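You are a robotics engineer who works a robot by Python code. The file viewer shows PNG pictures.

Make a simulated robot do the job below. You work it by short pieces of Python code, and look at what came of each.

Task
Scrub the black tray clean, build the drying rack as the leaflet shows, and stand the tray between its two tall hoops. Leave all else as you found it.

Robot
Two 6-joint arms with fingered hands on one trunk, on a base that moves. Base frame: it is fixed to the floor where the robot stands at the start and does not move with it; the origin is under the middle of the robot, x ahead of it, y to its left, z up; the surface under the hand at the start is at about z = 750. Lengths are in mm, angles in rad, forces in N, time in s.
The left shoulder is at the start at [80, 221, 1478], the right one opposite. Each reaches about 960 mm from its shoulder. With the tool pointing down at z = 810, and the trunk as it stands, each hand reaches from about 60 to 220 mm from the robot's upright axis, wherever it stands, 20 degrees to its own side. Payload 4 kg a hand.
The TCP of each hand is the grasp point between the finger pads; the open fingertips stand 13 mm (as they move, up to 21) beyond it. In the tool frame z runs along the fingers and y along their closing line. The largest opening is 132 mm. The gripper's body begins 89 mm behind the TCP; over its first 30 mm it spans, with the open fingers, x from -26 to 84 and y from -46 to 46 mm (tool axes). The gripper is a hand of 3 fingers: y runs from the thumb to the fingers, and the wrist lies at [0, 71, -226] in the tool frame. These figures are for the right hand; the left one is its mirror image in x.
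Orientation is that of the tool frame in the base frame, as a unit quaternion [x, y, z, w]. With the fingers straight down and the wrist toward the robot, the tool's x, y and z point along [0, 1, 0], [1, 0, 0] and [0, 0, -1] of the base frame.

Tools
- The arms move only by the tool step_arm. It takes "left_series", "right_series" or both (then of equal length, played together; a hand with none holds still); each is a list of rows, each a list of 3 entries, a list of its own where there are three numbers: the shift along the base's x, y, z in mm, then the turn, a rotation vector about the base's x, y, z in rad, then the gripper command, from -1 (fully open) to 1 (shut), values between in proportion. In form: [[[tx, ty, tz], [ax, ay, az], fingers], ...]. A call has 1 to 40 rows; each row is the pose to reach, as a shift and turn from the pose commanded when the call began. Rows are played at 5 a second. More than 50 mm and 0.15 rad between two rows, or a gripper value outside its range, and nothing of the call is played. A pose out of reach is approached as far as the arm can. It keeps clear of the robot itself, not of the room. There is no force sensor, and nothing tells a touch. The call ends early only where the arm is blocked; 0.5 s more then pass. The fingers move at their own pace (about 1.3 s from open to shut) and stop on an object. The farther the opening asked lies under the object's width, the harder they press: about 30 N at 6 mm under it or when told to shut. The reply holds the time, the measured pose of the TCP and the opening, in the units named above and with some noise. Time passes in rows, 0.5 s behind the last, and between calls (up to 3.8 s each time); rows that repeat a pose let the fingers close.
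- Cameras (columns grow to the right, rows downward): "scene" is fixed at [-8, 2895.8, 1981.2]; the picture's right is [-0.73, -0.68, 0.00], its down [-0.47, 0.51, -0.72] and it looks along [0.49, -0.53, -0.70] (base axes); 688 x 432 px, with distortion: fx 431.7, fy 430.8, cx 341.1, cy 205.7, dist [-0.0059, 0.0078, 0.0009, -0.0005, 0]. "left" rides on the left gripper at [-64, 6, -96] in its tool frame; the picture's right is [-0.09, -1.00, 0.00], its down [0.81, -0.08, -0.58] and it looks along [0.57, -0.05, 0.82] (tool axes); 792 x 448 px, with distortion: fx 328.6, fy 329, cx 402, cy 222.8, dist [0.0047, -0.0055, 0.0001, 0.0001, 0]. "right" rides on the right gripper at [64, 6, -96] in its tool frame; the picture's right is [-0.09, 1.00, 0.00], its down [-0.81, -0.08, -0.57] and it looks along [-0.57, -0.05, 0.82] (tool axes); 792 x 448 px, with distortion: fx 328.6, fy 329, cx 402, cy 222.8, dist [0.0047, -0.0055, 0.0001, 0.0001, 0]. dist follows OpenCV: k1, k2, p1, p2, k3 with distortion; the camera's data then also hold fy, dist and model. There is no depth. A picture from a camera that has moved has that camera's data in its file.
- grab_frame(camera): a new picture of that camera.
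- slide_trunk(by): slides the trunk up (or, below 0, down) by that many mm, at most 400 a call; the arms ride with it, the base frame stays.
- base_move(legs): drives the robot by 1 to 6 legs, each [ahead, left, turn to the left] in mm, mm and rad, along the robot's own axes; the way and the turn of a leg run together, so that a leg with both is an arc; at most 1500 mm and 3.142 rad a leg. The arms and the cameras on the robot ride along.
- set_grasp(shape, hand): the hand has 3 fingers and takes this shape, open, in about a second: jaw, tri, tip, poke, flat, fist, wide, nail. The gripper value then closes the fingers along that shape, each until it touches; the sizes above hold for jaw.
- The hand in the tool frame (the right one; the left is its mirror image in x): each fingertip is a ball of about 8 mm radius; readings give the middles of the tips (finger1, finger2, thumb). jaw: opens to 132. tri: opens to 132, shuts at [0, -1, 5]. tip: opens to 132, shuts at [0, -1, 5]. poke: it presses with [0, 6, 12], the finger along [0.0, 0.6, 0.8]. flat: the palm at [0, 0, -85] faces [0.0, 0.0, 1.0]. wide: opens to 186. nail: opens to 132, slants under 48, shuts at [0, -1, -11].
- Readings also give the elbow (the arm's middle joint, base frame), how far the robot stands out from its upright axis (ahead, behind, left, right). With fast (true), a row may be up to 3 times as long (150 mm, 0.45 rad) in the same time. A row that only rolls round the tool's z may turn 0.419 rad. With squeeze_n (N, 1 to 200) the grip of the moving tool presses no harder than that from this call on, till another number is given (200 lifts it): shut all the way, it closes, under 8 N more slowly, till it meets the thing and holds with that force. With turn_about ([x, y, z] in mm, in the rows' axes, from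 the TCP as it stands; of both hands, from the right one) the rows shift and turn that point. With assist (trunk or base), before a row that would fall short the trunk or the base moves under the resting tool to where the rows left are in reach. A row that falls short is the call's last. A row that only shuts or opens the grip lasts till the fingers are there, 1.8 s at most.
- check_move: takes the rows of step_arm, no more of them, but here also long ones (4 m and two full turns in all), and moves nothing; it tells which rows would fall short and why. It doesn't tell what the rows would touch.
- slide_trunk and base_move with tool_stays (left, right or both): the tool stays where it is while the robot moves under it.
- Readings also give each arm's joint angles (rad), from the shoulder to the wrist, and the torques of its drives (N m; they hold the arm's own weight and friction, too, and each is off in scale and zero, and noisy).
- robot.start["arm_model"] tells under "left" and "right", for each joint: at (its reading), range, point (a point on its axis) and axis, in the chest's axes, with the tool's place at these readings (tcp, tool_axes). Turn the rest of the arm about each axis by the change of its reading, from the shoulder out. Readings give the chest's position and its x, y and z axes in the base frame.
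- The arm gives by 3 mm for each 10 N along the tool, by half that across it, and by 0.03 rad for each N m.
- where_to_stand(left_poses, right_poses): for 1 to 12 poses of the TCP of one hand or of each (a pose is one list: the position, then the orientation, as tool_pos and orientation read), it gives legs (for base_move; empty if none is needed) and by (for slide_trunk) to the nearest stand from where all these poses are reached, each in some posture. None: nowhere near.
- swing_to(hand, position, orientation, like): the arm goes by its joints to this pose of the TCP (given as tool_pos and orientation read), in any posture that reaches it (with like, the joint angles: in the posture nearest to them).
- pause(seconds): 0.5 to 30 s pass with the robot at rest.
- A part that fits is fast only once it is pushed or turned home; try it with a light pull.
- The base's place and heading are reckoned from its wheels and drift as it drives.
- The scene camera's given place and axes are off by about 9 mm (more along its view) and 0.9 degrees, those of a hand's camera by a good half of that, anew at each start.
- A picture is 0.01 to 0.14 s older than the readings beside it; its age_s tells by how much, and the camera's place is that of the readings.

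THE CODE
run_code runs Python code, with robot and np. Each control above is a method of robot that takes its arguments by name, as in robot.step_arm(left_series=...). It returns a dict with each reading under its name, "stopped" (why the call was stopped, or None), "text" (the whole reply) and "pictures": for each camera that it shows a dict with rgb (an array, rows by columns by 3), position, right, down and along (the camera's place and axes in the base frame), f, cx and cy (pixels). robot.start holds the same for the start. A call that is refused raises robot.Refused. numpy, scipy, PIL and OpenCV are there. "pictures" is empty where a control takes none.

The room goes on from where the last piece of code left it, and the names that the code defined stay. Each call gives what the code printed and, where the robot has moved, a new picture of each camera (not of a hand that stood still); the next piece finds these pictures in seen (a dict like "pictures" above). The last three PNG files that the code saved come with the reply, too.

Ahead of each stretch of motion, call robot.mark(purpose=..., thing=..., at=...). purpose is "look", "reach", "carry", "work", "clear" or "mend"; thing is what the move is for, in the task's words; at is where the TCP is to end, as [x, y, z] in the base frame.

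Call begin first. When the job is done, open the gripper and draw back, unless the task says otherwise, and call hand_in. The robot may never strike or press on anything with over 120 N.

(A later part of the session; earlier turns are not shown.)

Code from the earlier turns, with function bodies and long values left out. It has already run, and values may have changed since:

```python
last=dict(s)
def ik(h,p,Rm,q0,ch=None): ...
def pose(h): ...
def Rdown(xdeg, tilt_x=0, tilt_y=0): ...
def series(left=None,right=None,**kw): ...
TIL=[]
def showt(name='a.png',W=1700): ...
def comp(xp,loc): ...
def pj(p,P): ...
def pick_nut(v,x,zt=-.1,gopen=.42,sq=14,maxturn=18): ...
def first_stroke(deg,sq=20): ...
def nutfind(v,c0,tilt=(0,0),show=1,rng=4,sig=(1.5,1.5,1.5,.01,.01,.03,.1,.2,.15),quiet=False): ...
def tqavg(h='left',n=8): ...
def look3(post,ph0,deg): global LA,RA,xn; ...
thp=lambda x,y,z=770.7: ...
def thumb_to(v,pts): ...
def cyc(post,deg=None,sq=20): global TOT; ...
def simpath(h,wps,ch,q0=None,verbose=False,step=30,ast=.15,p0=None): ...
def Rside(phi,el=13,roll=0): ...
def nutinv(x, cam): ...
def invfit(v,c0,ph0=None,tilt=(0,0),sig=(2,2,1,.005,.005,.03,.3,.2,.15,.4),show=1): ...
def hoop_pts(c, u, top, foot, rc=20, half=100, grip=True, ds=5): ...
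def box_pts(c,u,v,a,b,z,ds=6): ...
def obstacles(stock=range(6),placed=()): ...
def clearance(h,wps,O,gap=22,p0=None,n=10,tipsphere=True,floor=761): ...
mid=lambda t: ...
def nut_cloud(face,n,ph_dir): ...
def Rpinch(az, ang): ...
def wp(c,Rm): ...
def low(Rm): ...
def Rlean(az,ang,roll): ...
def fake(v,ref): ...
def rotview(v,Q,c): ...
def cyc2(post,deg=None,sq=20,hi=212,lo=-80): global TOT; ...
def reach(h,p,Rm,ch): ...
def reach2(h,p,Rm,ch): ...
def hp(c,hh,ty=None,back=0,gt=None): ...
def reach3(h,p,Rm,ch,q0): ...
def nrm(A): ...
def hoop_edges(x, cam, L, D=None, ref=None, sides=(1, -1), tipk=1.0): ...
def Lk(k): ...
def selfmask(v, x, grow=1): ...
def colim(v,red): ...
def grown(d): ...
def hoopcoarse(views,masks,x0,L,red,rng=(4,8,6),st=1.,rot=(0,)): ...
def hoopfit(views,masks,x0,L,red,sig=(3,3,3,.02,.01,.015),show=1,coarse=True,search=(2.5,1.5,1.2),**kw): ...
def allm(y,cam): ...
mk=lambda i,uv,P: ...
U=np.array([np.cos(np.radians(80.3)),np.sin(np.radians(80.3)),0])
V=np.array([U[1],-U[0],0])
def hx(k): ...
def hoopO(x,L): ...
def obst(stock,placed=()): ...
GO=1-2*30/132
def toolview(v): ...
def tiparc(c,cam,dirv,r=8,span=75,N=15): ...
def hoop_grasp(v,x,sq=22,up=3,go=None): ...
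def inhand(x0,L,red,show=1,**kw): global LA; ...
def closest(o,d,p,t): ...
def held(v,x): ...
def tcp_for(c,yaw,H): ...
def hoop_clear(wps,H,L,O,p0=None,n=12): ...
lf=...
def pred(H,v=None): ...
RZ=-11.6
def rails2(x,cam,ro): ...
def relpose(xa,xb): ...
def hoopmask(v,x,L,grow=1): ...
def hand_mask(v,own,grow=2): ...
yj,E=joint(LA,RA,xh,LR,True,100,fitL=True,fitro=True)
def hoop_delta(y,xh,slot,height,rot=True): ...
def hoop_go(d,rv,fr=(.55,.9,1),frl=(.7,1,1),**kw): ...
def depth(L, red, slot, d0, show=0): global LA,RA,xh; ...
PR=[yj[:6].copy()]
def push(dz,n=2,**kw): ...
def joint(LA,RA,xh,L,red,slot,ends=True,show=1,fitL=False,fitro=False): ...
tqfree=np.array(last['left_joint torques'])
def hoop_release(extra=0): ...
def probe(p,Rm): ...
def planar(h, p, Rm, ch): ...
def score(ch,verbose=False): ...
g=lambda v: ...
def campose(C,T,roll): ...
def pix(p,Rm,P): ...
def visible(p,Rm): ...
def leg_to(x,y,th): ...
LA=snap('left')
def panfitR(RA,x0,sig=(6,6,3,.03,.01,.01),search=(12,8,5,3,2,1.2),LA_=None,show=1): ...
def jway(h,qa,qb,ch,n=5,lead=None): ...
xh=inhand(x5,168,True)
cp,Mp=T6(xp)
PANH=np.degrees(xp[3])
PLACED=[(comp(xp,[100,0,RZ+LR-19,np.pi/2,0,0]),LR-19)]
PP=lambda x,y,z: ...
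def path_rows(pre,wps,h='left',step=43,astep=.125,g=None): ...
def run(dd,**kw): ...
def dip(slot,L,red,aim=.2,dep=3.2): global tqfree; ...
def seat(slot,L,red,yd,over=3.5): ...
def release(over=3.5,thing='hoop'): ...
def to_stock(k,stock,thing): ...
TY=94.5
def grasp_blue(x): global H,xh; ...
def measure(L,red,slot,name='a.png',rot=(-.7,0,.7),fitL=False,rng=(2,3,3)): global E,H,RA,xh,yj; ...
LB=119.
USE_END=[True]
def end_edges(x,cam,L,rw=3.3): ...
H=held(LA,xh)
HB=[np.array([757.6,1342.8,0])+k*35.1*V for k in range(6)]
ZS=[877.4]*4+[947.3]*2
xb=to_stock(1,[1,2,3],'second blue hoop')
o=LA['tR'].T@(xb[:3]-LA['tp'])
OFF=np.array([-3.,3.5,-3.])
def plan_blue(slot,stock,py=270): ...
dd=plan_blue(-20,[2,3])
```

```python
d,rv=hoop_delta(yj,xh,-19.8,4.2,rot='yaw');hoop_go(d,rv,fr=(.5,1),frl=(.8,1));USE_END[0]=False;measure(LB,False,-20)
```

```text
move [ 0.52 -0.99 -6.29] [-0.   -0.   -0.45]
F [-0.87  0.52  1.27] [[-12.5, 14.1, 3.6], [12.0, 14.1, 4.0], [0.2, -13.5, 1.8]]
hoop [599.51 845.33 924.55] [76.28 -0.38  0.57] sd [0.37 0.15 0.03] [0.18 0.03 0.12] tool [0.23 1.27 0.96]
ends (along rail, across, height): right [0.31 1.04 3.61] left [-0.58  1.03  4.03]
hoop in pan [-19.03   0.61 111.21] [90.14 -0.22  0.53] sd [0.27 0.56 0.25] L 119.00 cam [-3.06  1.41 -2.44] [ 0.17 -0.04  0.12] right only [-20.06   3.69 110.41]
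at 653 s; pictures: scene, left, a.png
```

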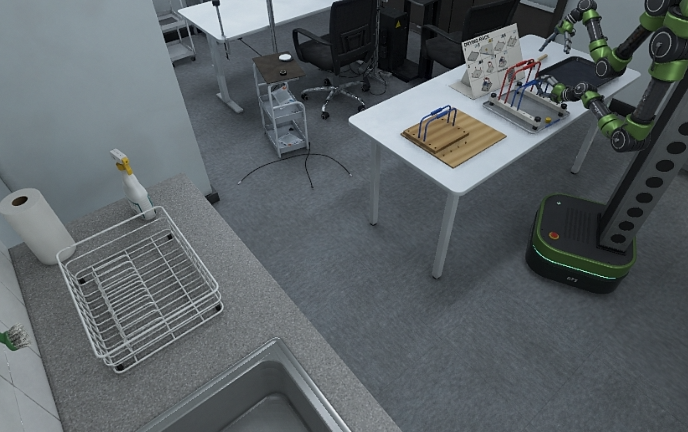

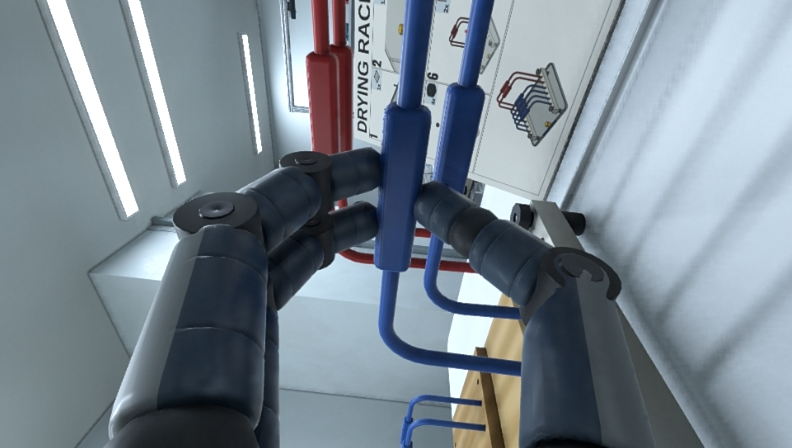

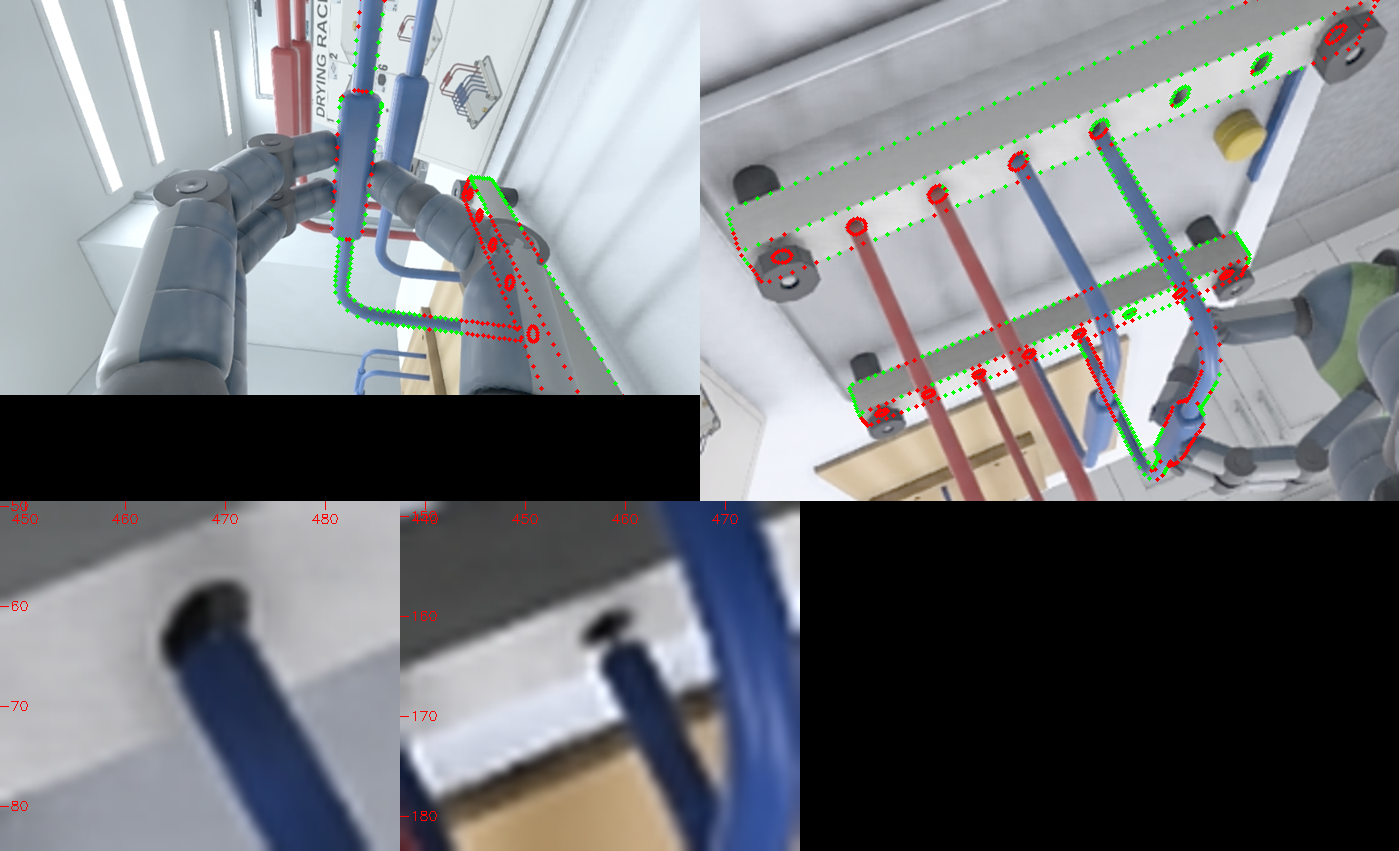

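```python
def dip(slot,L,red,aim=.12,dep=3.2,ky=.6):
    global tqfree
    d,rv=hoop_delta(yj,xh,slot+aim,-dep,rot='yaw');tqfree=np.array(last['left_joint torques'])
    if abs(np.degrees(rv[2]))<.1: d,rv=hoop_delta(yj,xh,slot+aim,-dep,rot=False)
    dp=Mp.T@d;dp[1]*=ky;d=Mp@dp
    hoop_go(d,rv,fr=(.1,.45,1),frl=(1,1,1));measure(L,red,slot);return E[:,2].max()<-1.8
ok=dip(-20,LB,False)
if ok: yd=seat(-20,LB,False,[0,0,-E[:,2].mean(),0,0,yj[11]])
```

```text
move [ 0.08 -0.66 -7.02] [-0.    0.   -0.26]
F [ 1.54 -0.09 -1.66] [[-12.5, 14.1, 3.6], [12.0, 14.1, 4.0], [0.2, -13.5, 1.8]]
hoop [601.65 846.36 915.3 ] [76.13 -0.53  0.57] sd [0.39 0.17 0.03] [0.17 0.03 0.12] tool [1.46 1.12 2.34]
ends (along rail, across, height): right [-0.16  0.9  -3.93] left [ 0.11  0.89 -2.88]
hoop in pan [-19.29   0.09 103.99] [89.81 -0.4   0.35] sd [0.3  0.59 0.25] L 119.00 cam [-2.75  1.41 -4.51] [0.15 0.02 0.12] right only [-20.72   4.45 102.79]
F [0.52 1.28 5.24] [[-12.5, 14.1, 3.6], [12.0, 14.1, 4.0], [0.2, -13.5, 1.8]]
hoop [600.57 845.27 900.5 ] [75.86  0.04  0.47] sd [0.33 0.14 0.03] [0.16 0.03 0.12] tool [1.04 1.55 1.76]
depth 18.9 (right 18.9 left 19.0) off [-0.57 -0.11] lean 0.50 pan [621.43 838.63 815.74] [-13.58   0.11  -0.02]
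at 655 s; pictures: scene, left, a.png
```

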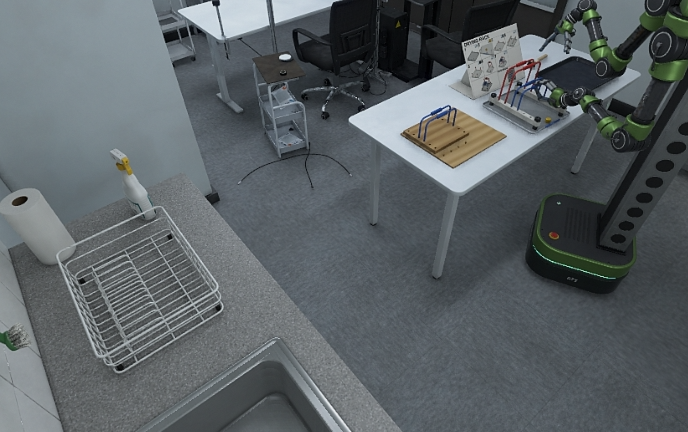

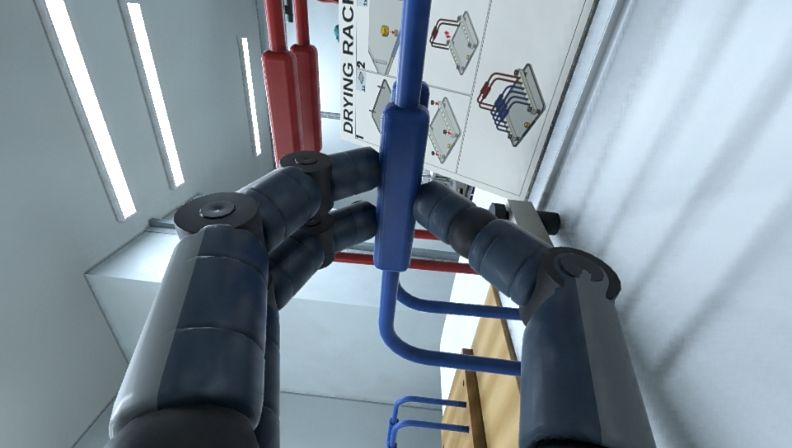

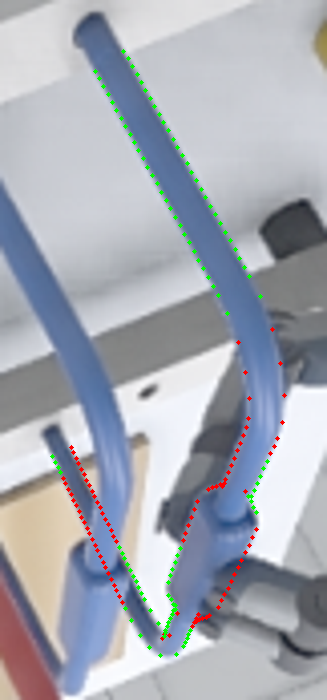

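```python
def to_stock(k,stock,thing):
    c=np.r_[HB[k][:2],ZS[k]];p0,R0=pose('left');pg,Rg=hp(c+[0,0,1.5],80.4,back=25);pp=Mp.T@(p0-cp)
    w=[(cp+Mp@[pp[0]-2,135,pp[2]]+[0,0,10],Rdown(77.5,0,TY),GO),(pg-105*U-18*V+[0,0,12],Rg,GO),(pg,Rg,GO)]
    O=np.vstack([obst(stock,PLACED),lf]);cl=clearance('left',w,O,gap=31,n=20);assert cl>7
    robot.mark(purpose='reach',thing=thing,at=list(map(float,hp(c,80.5)[0])));run(series(left=w,step=45))
    TIL.clear();x=inhand(np.r_[c,np.radians(80.3),0,0],95,False,rng=(4,5,4),st=.8);showt('a.png');return x
GT=np.array([2.1,1.1,4.6])
release(thing='second blue hoop');PLACED.append((comp(PR[0],[-20,0,RZ+LB-19,np.pi/2,0,0]),LB-19))
xb=to_stock(2,[2,3],'third blue hoop')
o=LA['tR'].T@(xb[:3]-LA['tp']);assert abs(o[0]-2)<5 and abs(o[1])<5 and 24<o[2]<36
grasp_blue(xb);dd=plan_blue(-60,[3])
```

```text
((np.float64(17.6), np.float64(0.7), [0.0, -24.0, 4.0], [626.0, 940.0, 885.0]), np.float64(78.3))
((np.float64(31.0), np.float64(1.0), [0.0, -24.0, 4.0], [810.0, 1234.0, 862.0]), np.float64(63.7))
((np.float64(17.2), np.float64(1.0), [-12.0, 23.0, 5.0], [821.0, 1316.0, 882.0]), np.float64(51.7))
left [ 796.6 1335.2  874.4] head 80.1 z [0.982, -0.171, 0.085] gap 31.3 q [0.225, 0.4, 0.0, 1.04, 0.831, -0.81, -1.098] tq [-0.18, 16.96, 0.0, 6.33, 0.75, 0.07, -0.04]
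hoop [ 825.21 1331.46  877.52] [79.26 -0.05 -0.05] sd [0.62 0.12 0.04] [0.29 0.04 0.12] tool [ 0.42  2.2  30.24]
move [24.78 -5.99  3.26] [ 0.43  0.24 -0.26]
left [ 822.7 1328.7  877.3] head 80.2 z [0.982, -0.17, 0.077] gap 17.5 q [0.19, 0.466, 0.0, 0.955, 0.813, -0.77, -1.08] tq [-0.31, 18.17, 0.04, 6.31, 0.89, 0.23, -0.07]
[[-12.3, 14.0, 3.6], [12.4, 14.0, 3.4], [0.3, -12.8, 2.3]]
hoop [ 827.11 1330.45  877.87] [80.01  0.26 -0.2 ] sd [0.38 0.14 0.03] [0.19 0.03 0.13] tool [2.13 1.33 4.62]
hoop (10.1, 0.04, [846.0, 1429.0, 779.0])
hoop (29.6, 0.04, [822.0, 1392.0, 779.0])
hoop (17.9, 0.52, [626.0, 940.0, 832.0])
hoop (19.6, 1.0, [541.0, 770.0, 805.0])
hoop (3.4, 1.0, [539.0, 760.0, 805.0])
((np.float64(21.4), np.float64(0.1), [0.0, -14.0, 4.0], [857.0, 1322.0, 873.0]), np.float64(62.2))
((np.float64(54.2), np.float64(0.1), [0.0, -14.0, 4.0], [853.0, 1294.0, 882.0]), np.float64(111.5))
((np.float64(69.4), np.float64(1.0), [0.0, -14.0, 4.0], [625.0, 936.0, 893.0]), np.float64(129.4))
((np.float64(33.4), np.float64(1.0), [0.0, -14.0, 4.0], [606.0, 871.0, 909.0]), np.float64(121.8))
((np.float64(29.3), np.float64(1.0), [0.0, -14.0, 4.0], [599.0, 844.0, 909.0]), np.float64(110.8))
19 every row is in reach
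left fingertips at the last pose, as now bent (base frame): [[557.0, 843.0, 946.0], [562.0, 867.0, 947.0], [559.0, 855.0, 919.0]
at 663 s; pictures: scene, left, a.png
```

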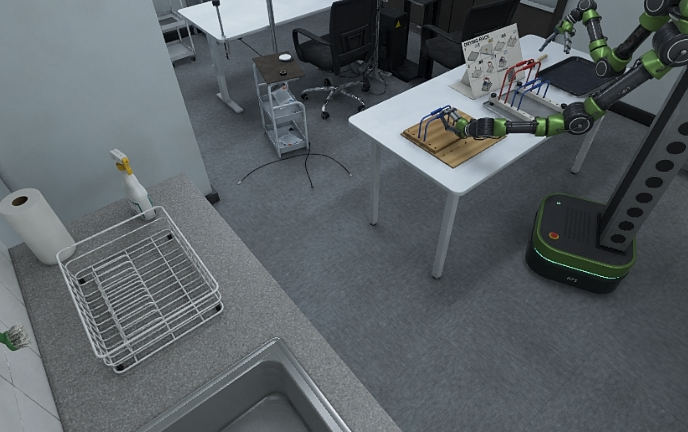

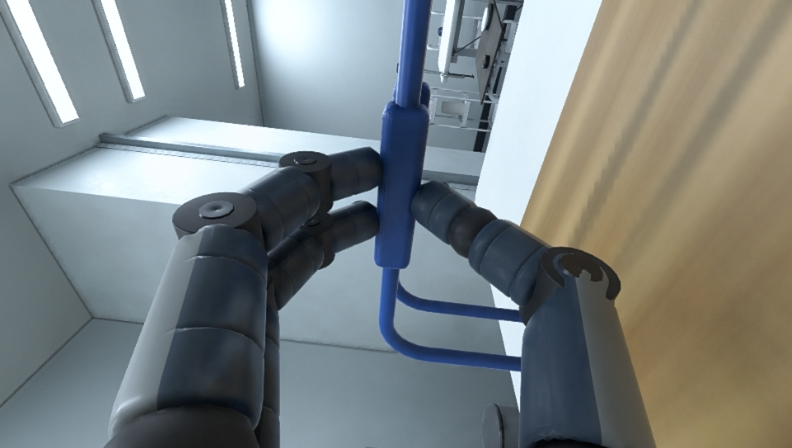

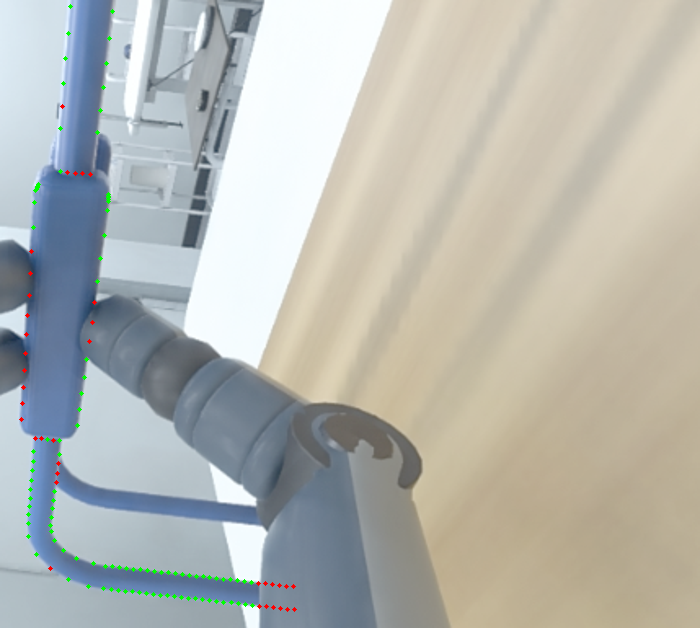

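```python
import inspect
robot.mark(purpose='carry',thing='third blue hoop',at=list(map(float,tcp_for(PP(-60,0,LB-19),PANH+90,H)[0])))
run(dd);USE_END[0]=True;measure(LB,False,-60,rot=(-3,-1.5,0,1.5,3,4.5),rng=(7,3,3))
```

```text
left [556.3 854.9 932.8] head 76.9 z [0.971, -0.226, 0.076] gap 17.9 q [-1.091, -0.243, 0.0, 1.983, -0.555, -0.949, 0.693] tq [-1.06, 5.85, -0.5, 7.25, -0.24, 0.64, -0.11]
hoop [558.79 857.15 932.39] [76.4   0.03  0.53] sd [0.49 0.3  0.03] [0.3  0.03 0.13] tool [2.29 0.93 3.82]
ends (along rail, across, height): right [-1.69 -0.17 12.27] left [-5.12 -0.19 12.01]
hoop in pan [-62.62  -0.18 119.54] [90.87 -0.02  0.37] sd [0.25 0.33 0.2 ] L 119.00 cam [-2.22  2.49 -3.16] [-0.02 -0.08 -0.05] right only [-64.01   2.78 118.76]
at 667 s; pictures: scene, left, a.png
```

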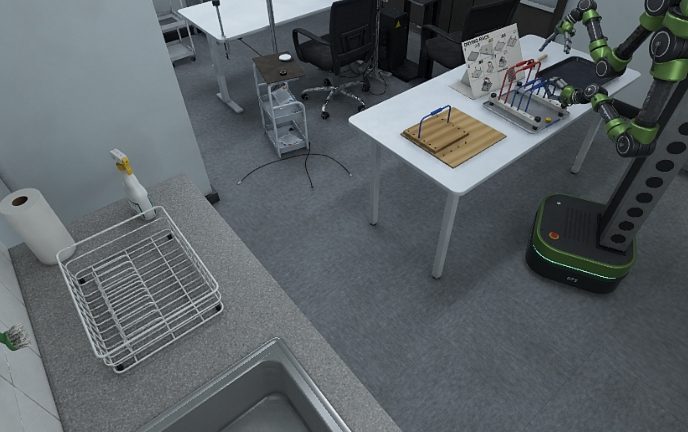

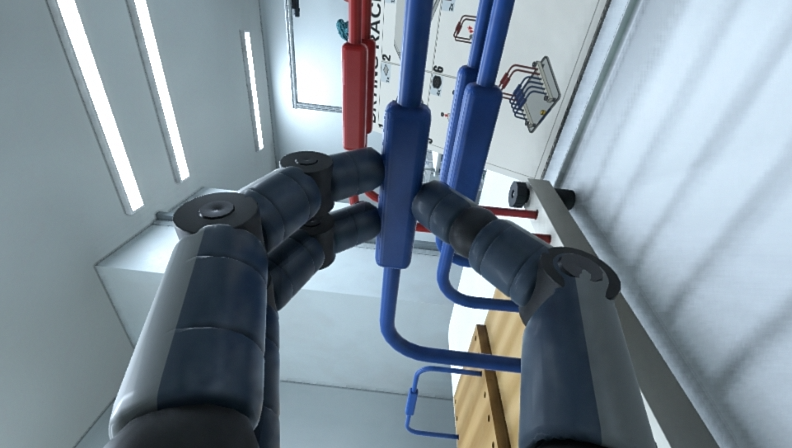

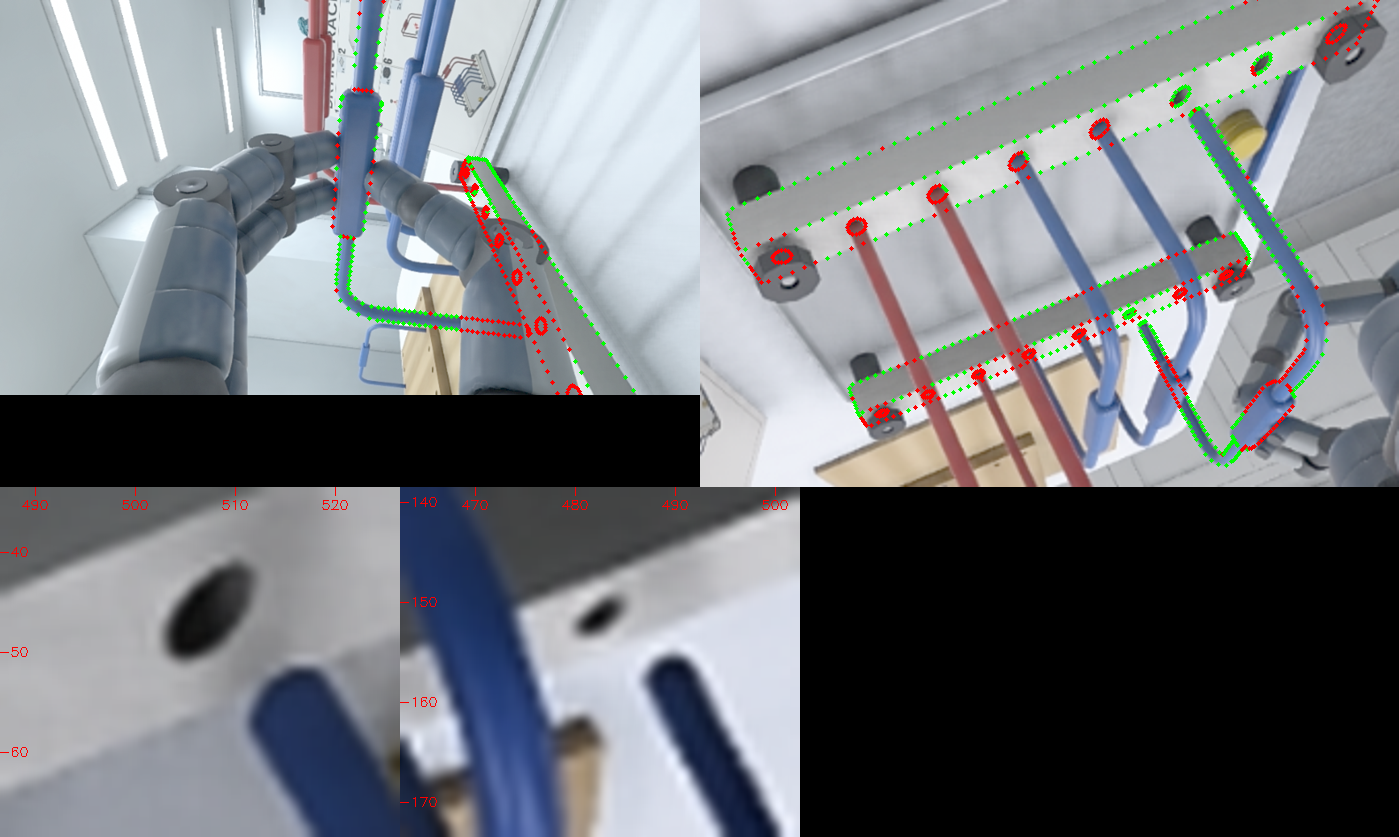

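```python
d,rv=hoop_delta(yj,xh,-59.8,4.2,rot='yaw');hoop_go(d,rv,fr=(.5,1),frl=(.8,1));USE_END[0]=False;measure(LB,False,-60)
```

```text
move [ 3.5  -0.62 -7.95] [-0.    0.   -0.98]
F [-0.28 -1.39  1.03] [[-12.3, 14.0, 3.6], [12.4, 14.0, 3.4], [0.3, -12.8, 2.3]]
hoop [561.63 855.59 923.09] [75.65  0.06  0.53] sd [0.5  0.34 0.03] [0.31 0.03 0.12] tool [1.26 0.97 3.27]
ends (along rail, across, height): right [-0.19  0.67  3.23] left [-0.09  0.67  2.26]
hoop in pan [-59.32   1.07 110.14] [89.86  0.18  0.39] sd [0.29 0.47 0.21] L 119.00 cam [-1.83  1.16 -3.06] [0.19 0.01 0.22] right only [-60.96   4.69 109.25]
at 668 s; pictures: scene, left, a.png
```

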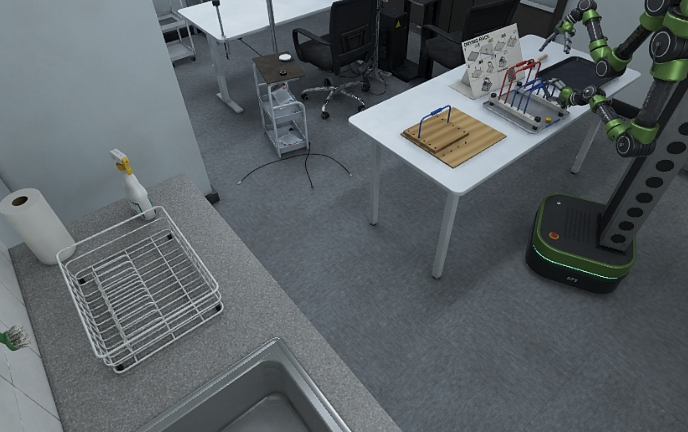

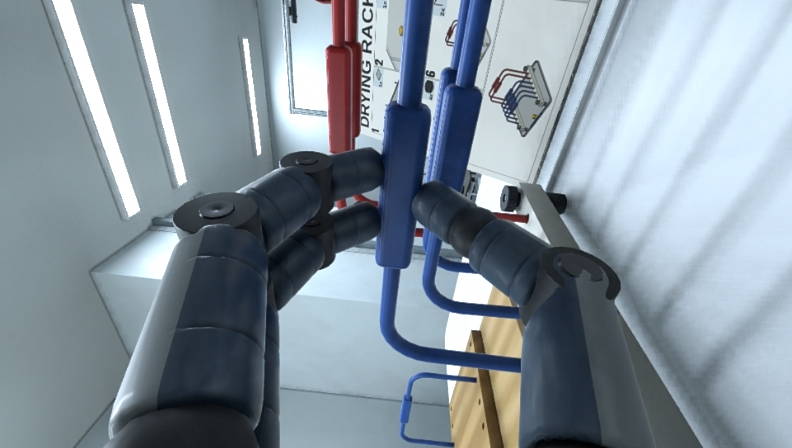

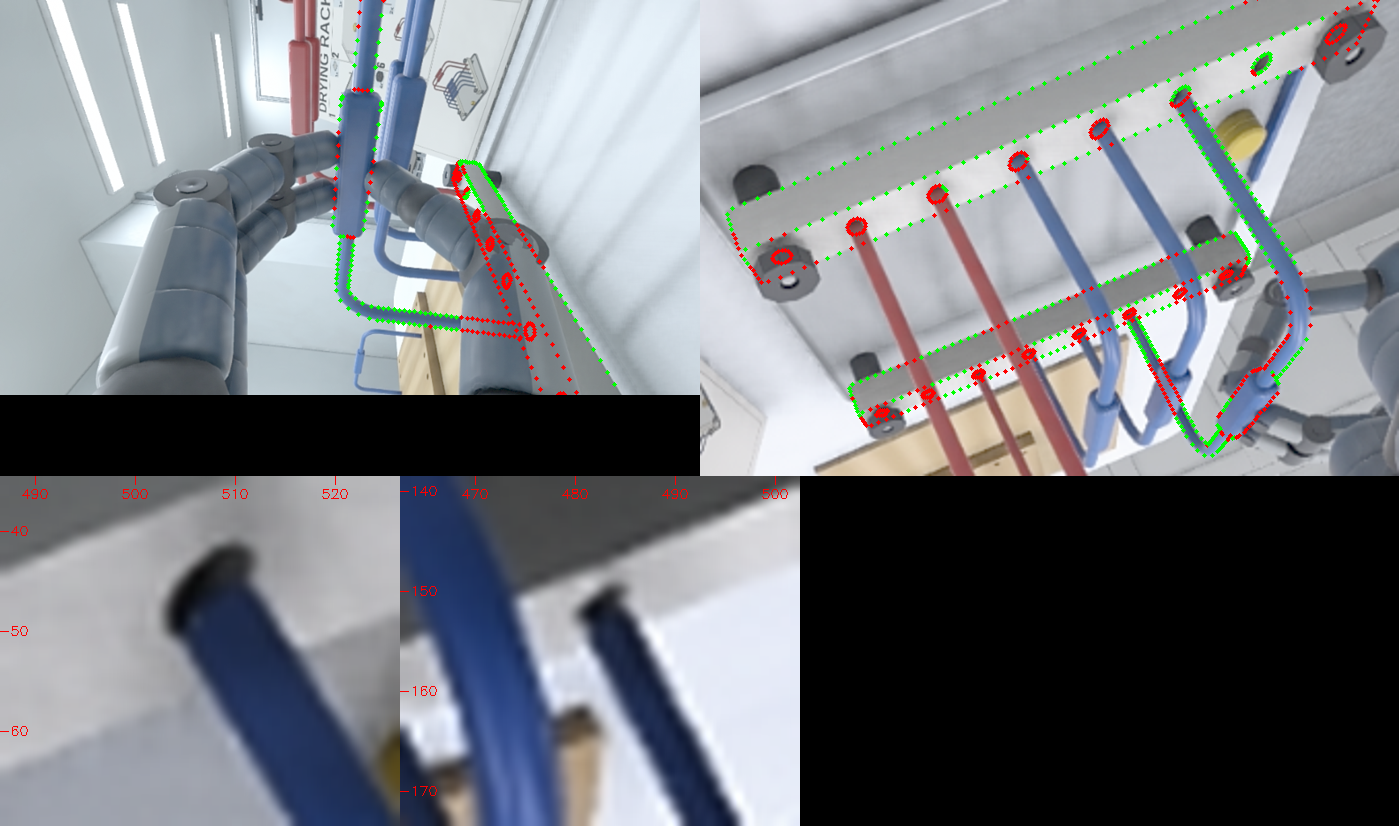

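```python
ok=dip(-60,LB,False);print(ok)
if ok: yd=seat(-60,LB,False,[0,0,-E[:,2].mean(),0,0,yj[11]])
```

```text
move [ 0.15 -0.45 -5.95] [-0. -0. -0.]
F [ 2.99  0.19 -0.84] [[-12.3, 14.0, 3.6], [12.4, 14.0, 3.4], [0.3, -12.8, 2.3]]
hoop [563.25 854.38 917.49] [76.28  0.02  1.13] sd [0.34 0.13 0.02] [0.18 0.03 0.12] tool [1.38 0.88 4.54]
ends (along rail, across, height): right [-0.78  0.91 -2.1 ] left [-0.47  0.91 -2.98]
hoop in pan [-58.74   1.25 104.84] [89.8   0.16  0.9 ] sd [0.31 0.45 0.21] L 119.00 cam [-1.5   0.63 -3.07] [0.17 0.1  0.2 ] right only [-59.42   2.71 104.42]
True
F [-1.46  3.02  5.43] [[-12.3, 14.0, 3.6], [12.4, 14.0, 3.4], [0.3, -12.8, 2.3]]
hoop [560.87 854.2  901.01] [76.17  0.06  0.39] sd [0.34 0.13 0.03] [0.16 0.03 0.12] tool [1.3  1.82 4.12]
depth 19.4 (right 18.9 left 20.0) off [-0.58 -0.3 ] lean 0.17 pan [621.54 838.71 815.59] [-13.54   0.16  -0.02]
at 671 s; pictures: scene, left, a.png
```

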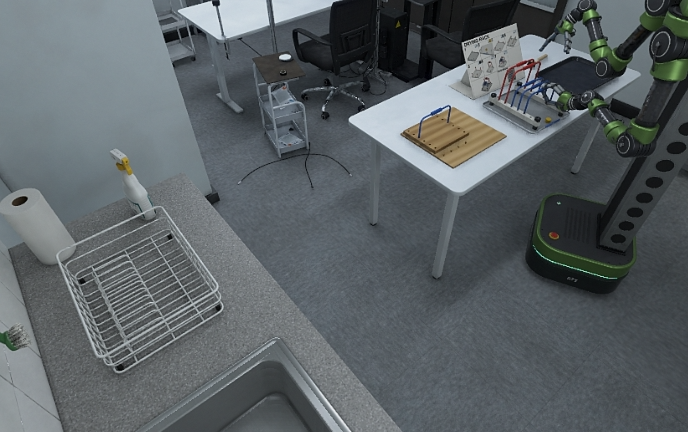

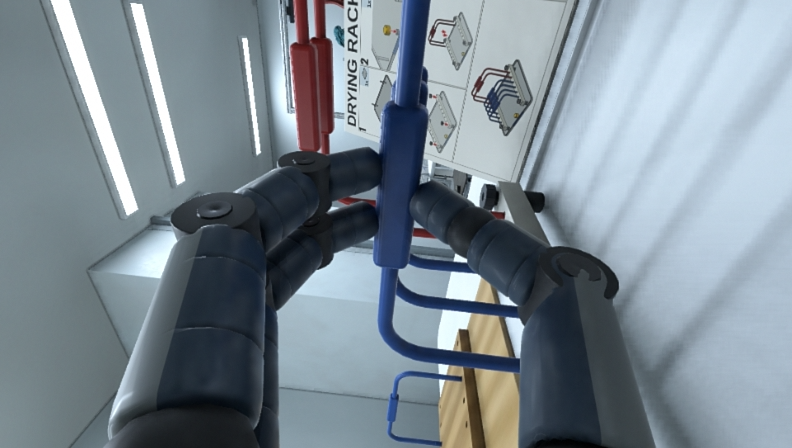

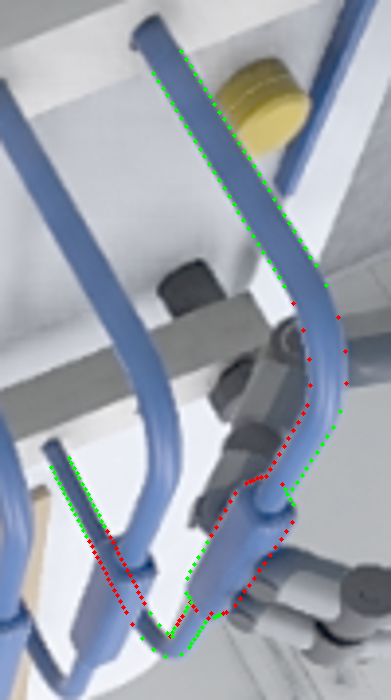

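```python
release(thing='third blue hoop');PLACED.append((comp(PR[0],[-60,0,RZ+LB-19,np.pi/2,0,0]),LB-19))
xb=to_stock(3,[3],'fourth blue hoop')
```

```text
((np.float64(18.4), np.float64(0.7), [0.0, -24.0, 4.0], [587.0, 949.0, 884.0]), np.float64(78.4))
((np.float64(31.0), np.float64(1.0), [0.0, -24.0, 4.0], [845.0, 1228.0, 862.0]), np.float64(63.7))
((np.float64(17.2), np.float64(1.0), [-12.0, 23.0, 5.0], [855.0, 1310.0, 882.0]), np.float64(51.7))
left [ 831.3 1328.2  875.5] head 80.3 z [0.983, -0.168, 0.079] gap 29.5 q [0.18, 0.494, 0.0, 0.897, 0.834, -0.738, -1.105] tq [-0.37, 18.35, -0.64, 6.37, 0.68, 0.14, 0.01]
hoop [ 861.4  1324.28  877.91] [79.97  0.01  0.03] sd [0.5  0.12 0.03] [0.23 0.04 0.11] tool [ 1.67  1.22 32.15]
at 676 s; pictures: scene, left, a.png
```

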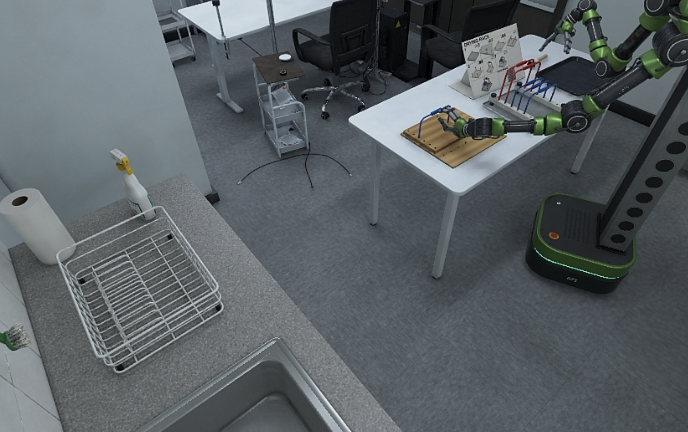

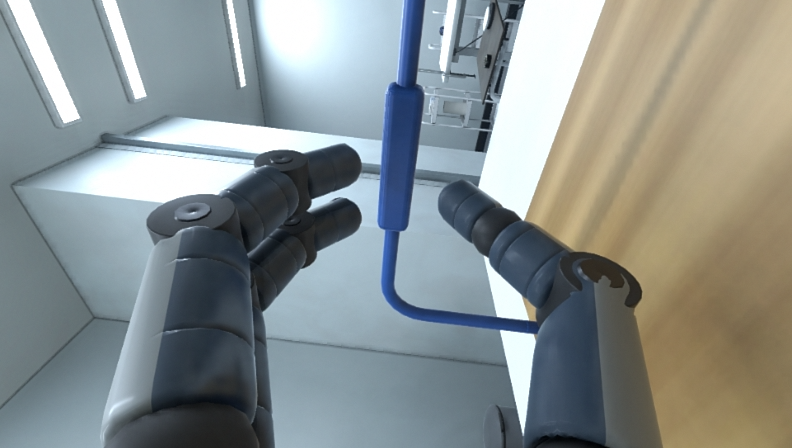

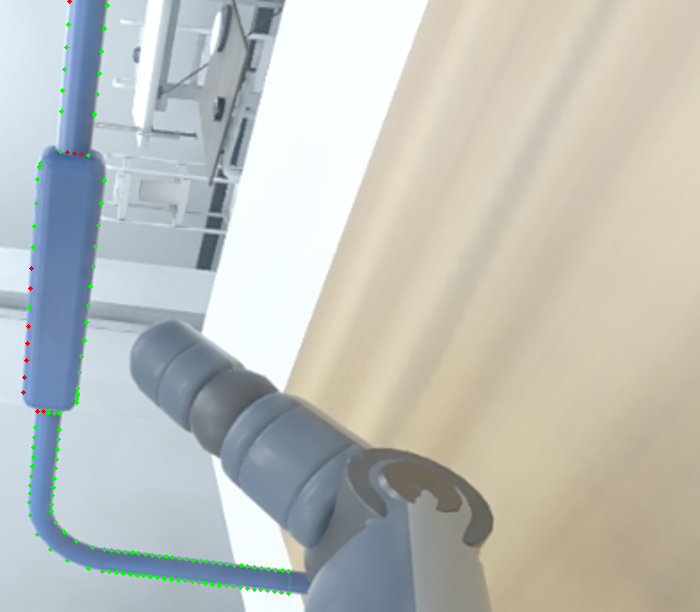

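```python
grasp_blue(xb);dd=plan_blue(-100,[])
```

```text
move [26.97 -5.1   2.35] [-0.09  0.12 -0.02]
left [ 859.9 1323.   877.3] head 80.3 z [0.983, -0.168, 0.079] gap 18.1 q [0.148, 0.586, 0.0, 0.747, 0.866, -0.677, -1.138] tq [-0.87, 19.09, -0.11, 5.67, 0.74, 0.06, -0.06]
[[-11.5, 14.9, 3.8], [11.6, 14.9, 3.6], [0.1, -13.2, 2.1]]
hoop [ 861.91 1323.64  876.86] [80.07  0.02 -0.07] sd [0.34 0.16 0.03] [0.17 0.03 0.12] tool [1.76 1.84 3.68]
hoop (9.7, 0.04, [881.0, 1423.0, 779.0])
hoop (28.5, 0.04, [857.0, 1386.0, 779.0])
hoop (9.9, 0.52, [587.0, 950.0, 832.0])
hoop (19.6, 1.0, [501.0, 779.0, 805.0])
hoop (3.4, 1.0, [545.0, 964.0, 805.0])
((np.float64(42.9), np.float64(0.1), [0.0, -44.0, -45.0], [817.0, 1327.0, 779.0]), np.float64(60.6))
((np.float64(92.2), np.float64(0.1), [0.0, -44.0, -45.0], [785.0, 1284.0, 779.0]), np.float64(109.9))
((np.float64(68.9), np.float64(1.0), [0.0, -14.0, 4.0], [586.0, 946.0, 893.0]), np.float64(128.7))
((np.float64(32.4), np.float64(1.0), [0.0, -14.0, 4.0], [567.0, 881.0, 909.0]), np.float64(121.1))
((np.float64(28.3), np.float64(1.0), [0.0, -14.0, 4.0], [561.0, 857.0, 909.0]), np.float64(110.1))
20 every row is in reach
left fingertips at the last pose, as now bent (base frame): [[518.0, 854.0, 948.0], [524.0, 877.0, 948.0], [521.0, 866.0, 919.0]
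at 678 s; pictures: scene, left, a.png
```

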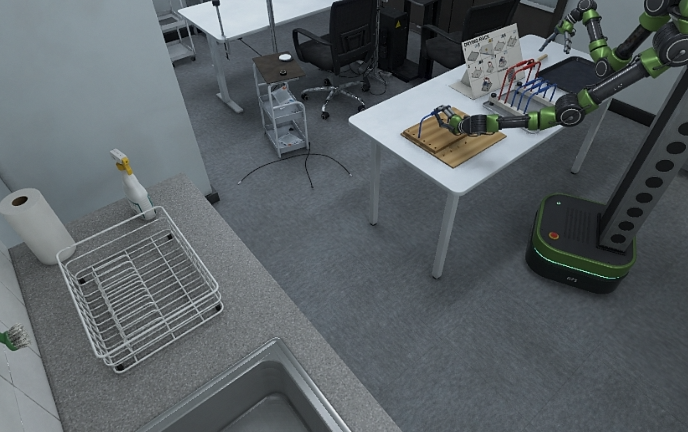

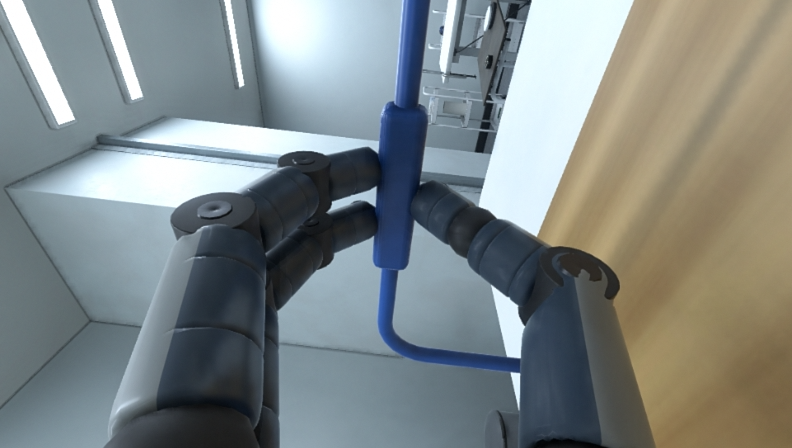

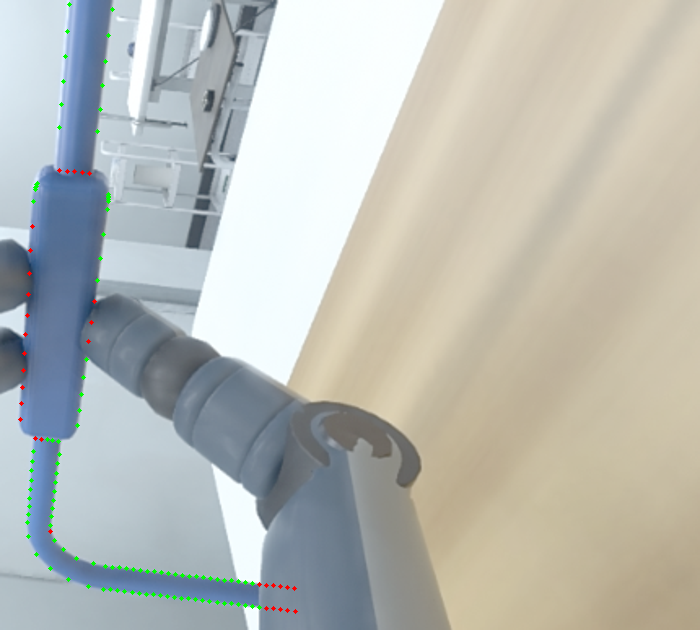

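```python
slot=-100;c=xh[:3];pc=Mp.T@(c-cp);print(pc);top=LB+36
w=[tcp_for(c+[0,0,52]-30*U-8*V,80.4,H),tcp_for(PP(slot+40,290,top),78,H),tcp_for(PP(slot-2,195,top)+OFF*.5,PANH+90.5,H),tcp_for(PP(slot-1,30,LB+27)+OFF,PANH+90.2,H),tcp_for(PP(slot+1.5,0,LB+11)+OFF,PANH+89.9,H)]
O=np.vstack([obst([],PLACED),lf]);p0,R0=pose('left');hoop_clear(w,H,LB,O,n=25,p0=(p0+[0,0,33],R0));clearance('left',w,O,gap=12)
dd=path_rows([[0,0,z] for z in(4,11,21,33)],w,step=41);print(len(dd['left_series']),robot.check_move(**dd)['text'][:150])
print(w[-1][0]);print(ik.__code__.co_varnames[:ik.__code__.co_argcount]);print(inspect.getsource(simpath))
```

```text
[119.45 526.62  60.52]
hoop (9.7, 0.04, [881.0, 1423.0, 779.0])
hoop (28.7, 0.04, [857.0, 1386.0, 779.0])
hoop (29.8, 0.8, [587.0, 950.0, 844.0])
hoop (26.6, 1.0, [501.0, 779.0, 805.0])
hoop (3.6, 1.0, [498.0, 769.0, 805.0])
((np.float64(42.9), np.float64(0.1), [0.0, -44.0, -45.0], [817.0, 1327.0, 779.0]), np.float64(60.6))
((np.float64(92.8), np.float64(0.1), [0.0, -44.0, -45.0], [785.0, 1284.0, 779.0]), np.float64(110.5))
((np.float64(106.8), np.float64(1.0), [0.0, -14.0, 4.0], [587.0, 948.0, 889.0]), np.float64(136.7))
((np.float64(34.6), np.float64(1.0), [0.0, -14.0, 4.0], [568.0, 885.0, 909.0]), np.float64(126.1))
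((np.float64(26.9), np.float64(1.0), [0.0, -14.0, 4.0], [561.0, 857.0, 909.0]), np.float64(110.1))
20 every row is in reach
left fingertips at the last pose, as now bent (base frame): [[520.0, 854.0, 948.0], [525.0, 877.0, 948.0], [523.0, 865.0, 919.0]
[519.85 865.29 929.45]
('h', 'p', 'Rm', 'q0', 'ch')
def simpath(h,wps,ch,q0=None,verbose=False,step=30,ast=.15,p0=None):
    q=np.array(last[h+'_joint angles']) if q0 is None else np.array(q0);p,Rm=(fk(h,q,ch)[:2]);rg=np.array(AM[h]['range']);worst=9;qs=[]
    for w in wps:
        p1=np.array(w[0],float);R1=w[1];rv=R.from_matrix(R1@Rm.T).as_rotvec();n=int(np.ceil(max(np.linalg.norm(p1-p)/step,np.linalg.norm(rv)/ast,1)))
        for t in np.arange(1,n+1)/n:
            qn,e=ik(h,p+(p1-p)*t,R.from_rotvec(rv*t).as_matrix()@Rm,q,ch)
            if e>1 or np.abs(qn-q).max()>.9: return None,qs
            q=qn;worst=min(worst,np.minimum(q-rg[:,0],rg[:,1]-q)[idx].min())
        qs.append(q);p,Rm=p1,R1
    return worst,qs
at 678 s; pictures: scene
```

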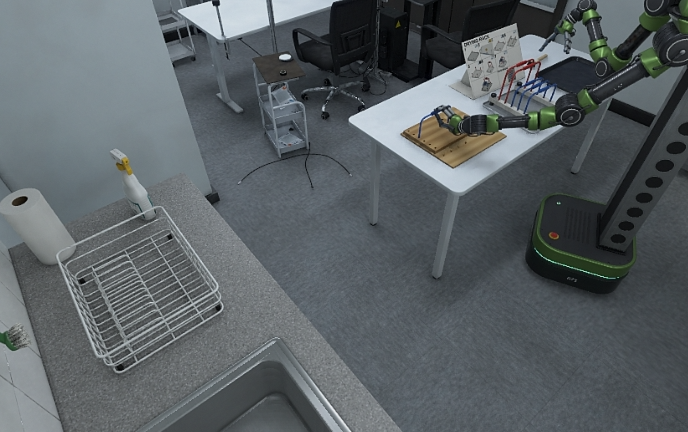

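```python
import copy
t=copy.deepcopy(dd);l=t['left_series'][-1];t['left_series']+= [[list(np.array(l[0])+[0,0,-34]),l[1],l[2]],[list(np.array(l[0])+[-40,10,-31]),l[1],l[2]]]
tx=robot.check_move(**t)['text'];print(tx[:200]);assert tx.startswith('every')
robot.mark(purpose='carry',thing='fourth blue hoop',at=list(map(float,tcp_for(PP(-100,0,LB-19),PANH+90,H)[0])))
run(dd);USE_END[0]=True;measure(LB,False,-100,rot=(-3,-1.5,0,1.5,3,4.5),rng=(7,3,3))
```

```text
every row is in reach
left fingertips at the last pose, as now bent (base frame): [[480.0, 864.0, 917.0], [485.0, 887.0, 917.0], [483.0, 875.0, 888.0]]
left [518.9 865.6 931.5] head 76.7 z [0.971, -0.229, 0.075] gap 17.8 q [-1.157, -0.332, 0.0, 2.047, -0.614, -0.962, 0.771] tq [-1.05, 4.17, -0.47, 6.92, -0.37, 0.5, -0.04]
hoop [521.07 866.27 931.74] [75.95 -0.24  0.92] sd [0.4  0.17 0.03] [0.17 0.03 0.12] tool [0.14 1.5  2.18]
ends (along rail, across, height): right [-2.7   1.4  10.78] left [-3.21  1.41 11.11]
hoop in pan [-101.3     1.04  118.35] [90.03 -0.19  0.79] sd [0.29 0.33 0.22] L 119.02 cam [-1.81  2.78 -2.53] [ 0.06 -0.14 -0.03] right only [-104.09    5.98  117.74]
at 683 s; pictures: scene, left, a.png
```

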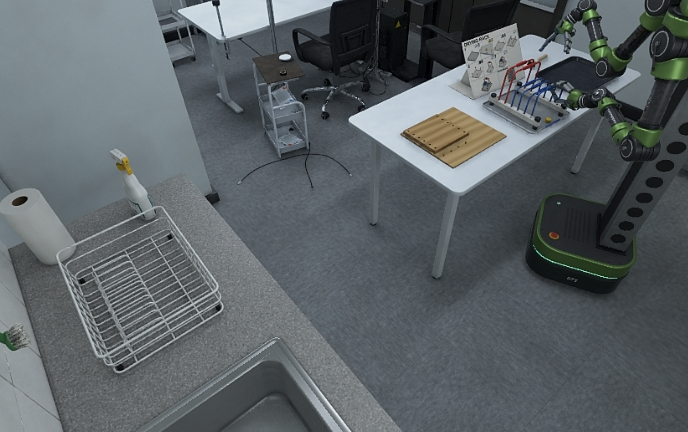

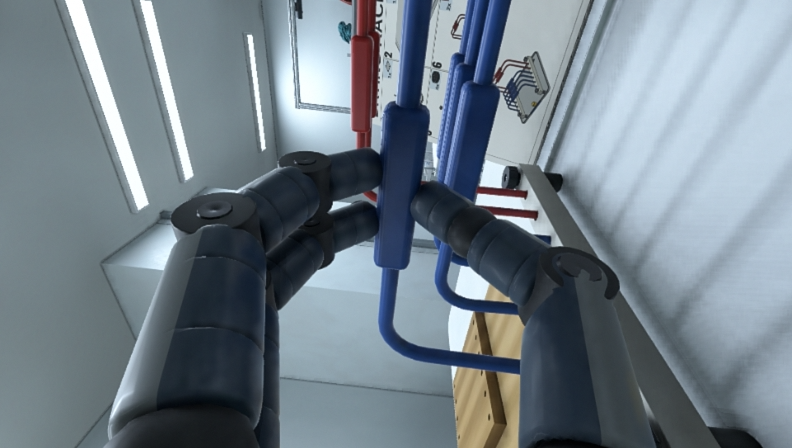

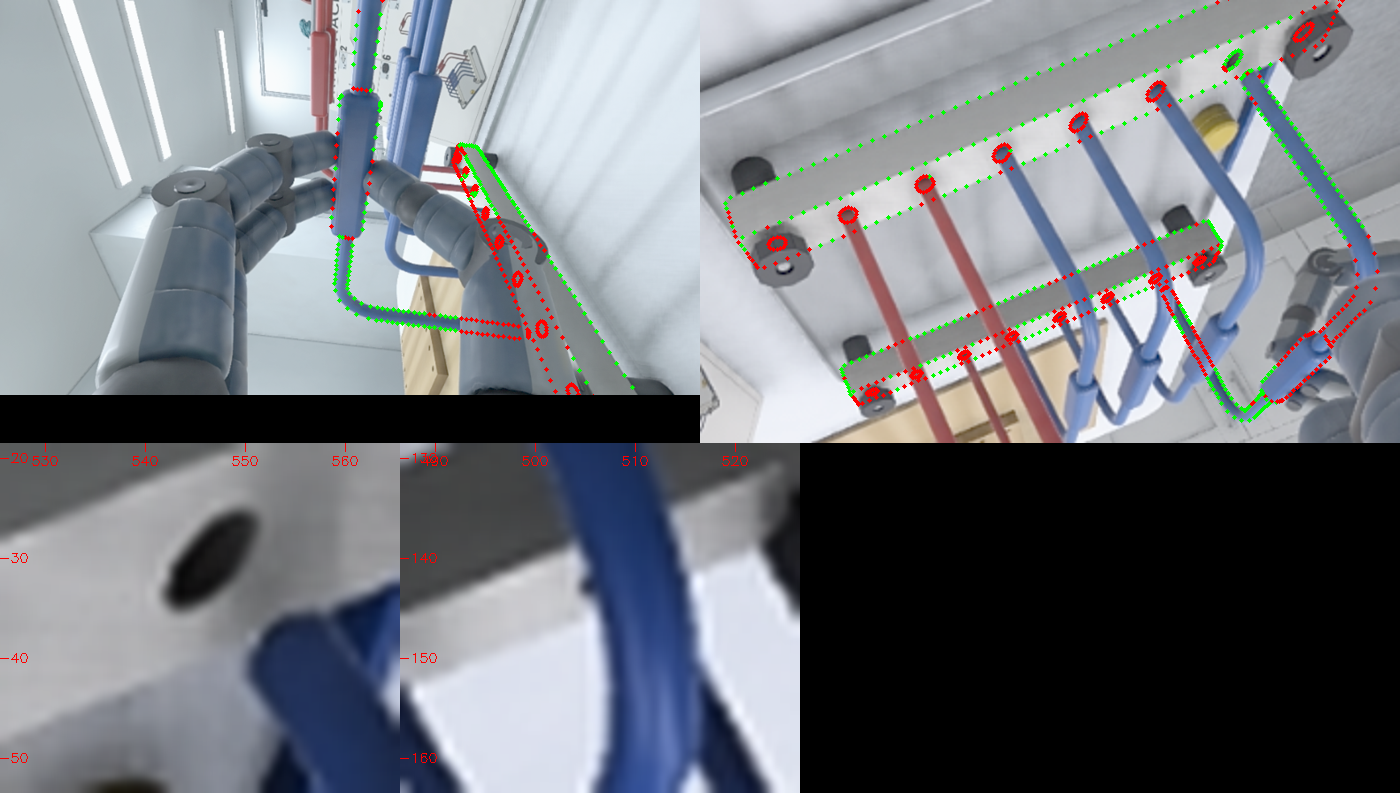

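```python
d,rv=hoop_delta(yj,xh,-99.8,4.6,rot='yaw' if abs(np.degrees(yj[9])-90)>.25 else False);hoop_go(d,rv,fr=(.5,1),frl=(.8,1));USE_END[0]=False;measure(LB,False,-100)
```

```text
move [ 2.72 -2.11 -6.35] [-0.  0. -0.]
F [-0.26 -0.25 -0.12] [[-11.5, 14.3, 4.4], [11.6, 13.7, 4.8], [0.1, -13.2, 2.1]]
hoop [522.91 863.73 925.53] [76.21 -0.09  0.48] sd [0.35 0.13 0.02] [0.17 0.03 0.12] tool [0.25 1.4  2.51]
ends (along rail, across, height): right [0.67 0.79 5.59] left [0.34 0.79 3.86]
hoop in pan [-99.24   1.65 112.12] [89.98  0.4   0.12] sd [0.39 0.58 0.23] L 119.00 cam [-2.27  0.13 -2.51] [ 0.49 -0.05  0.17] right only [-100.12    2.75  111.72]
at 684 s; pictures: scene, left, a.png
```

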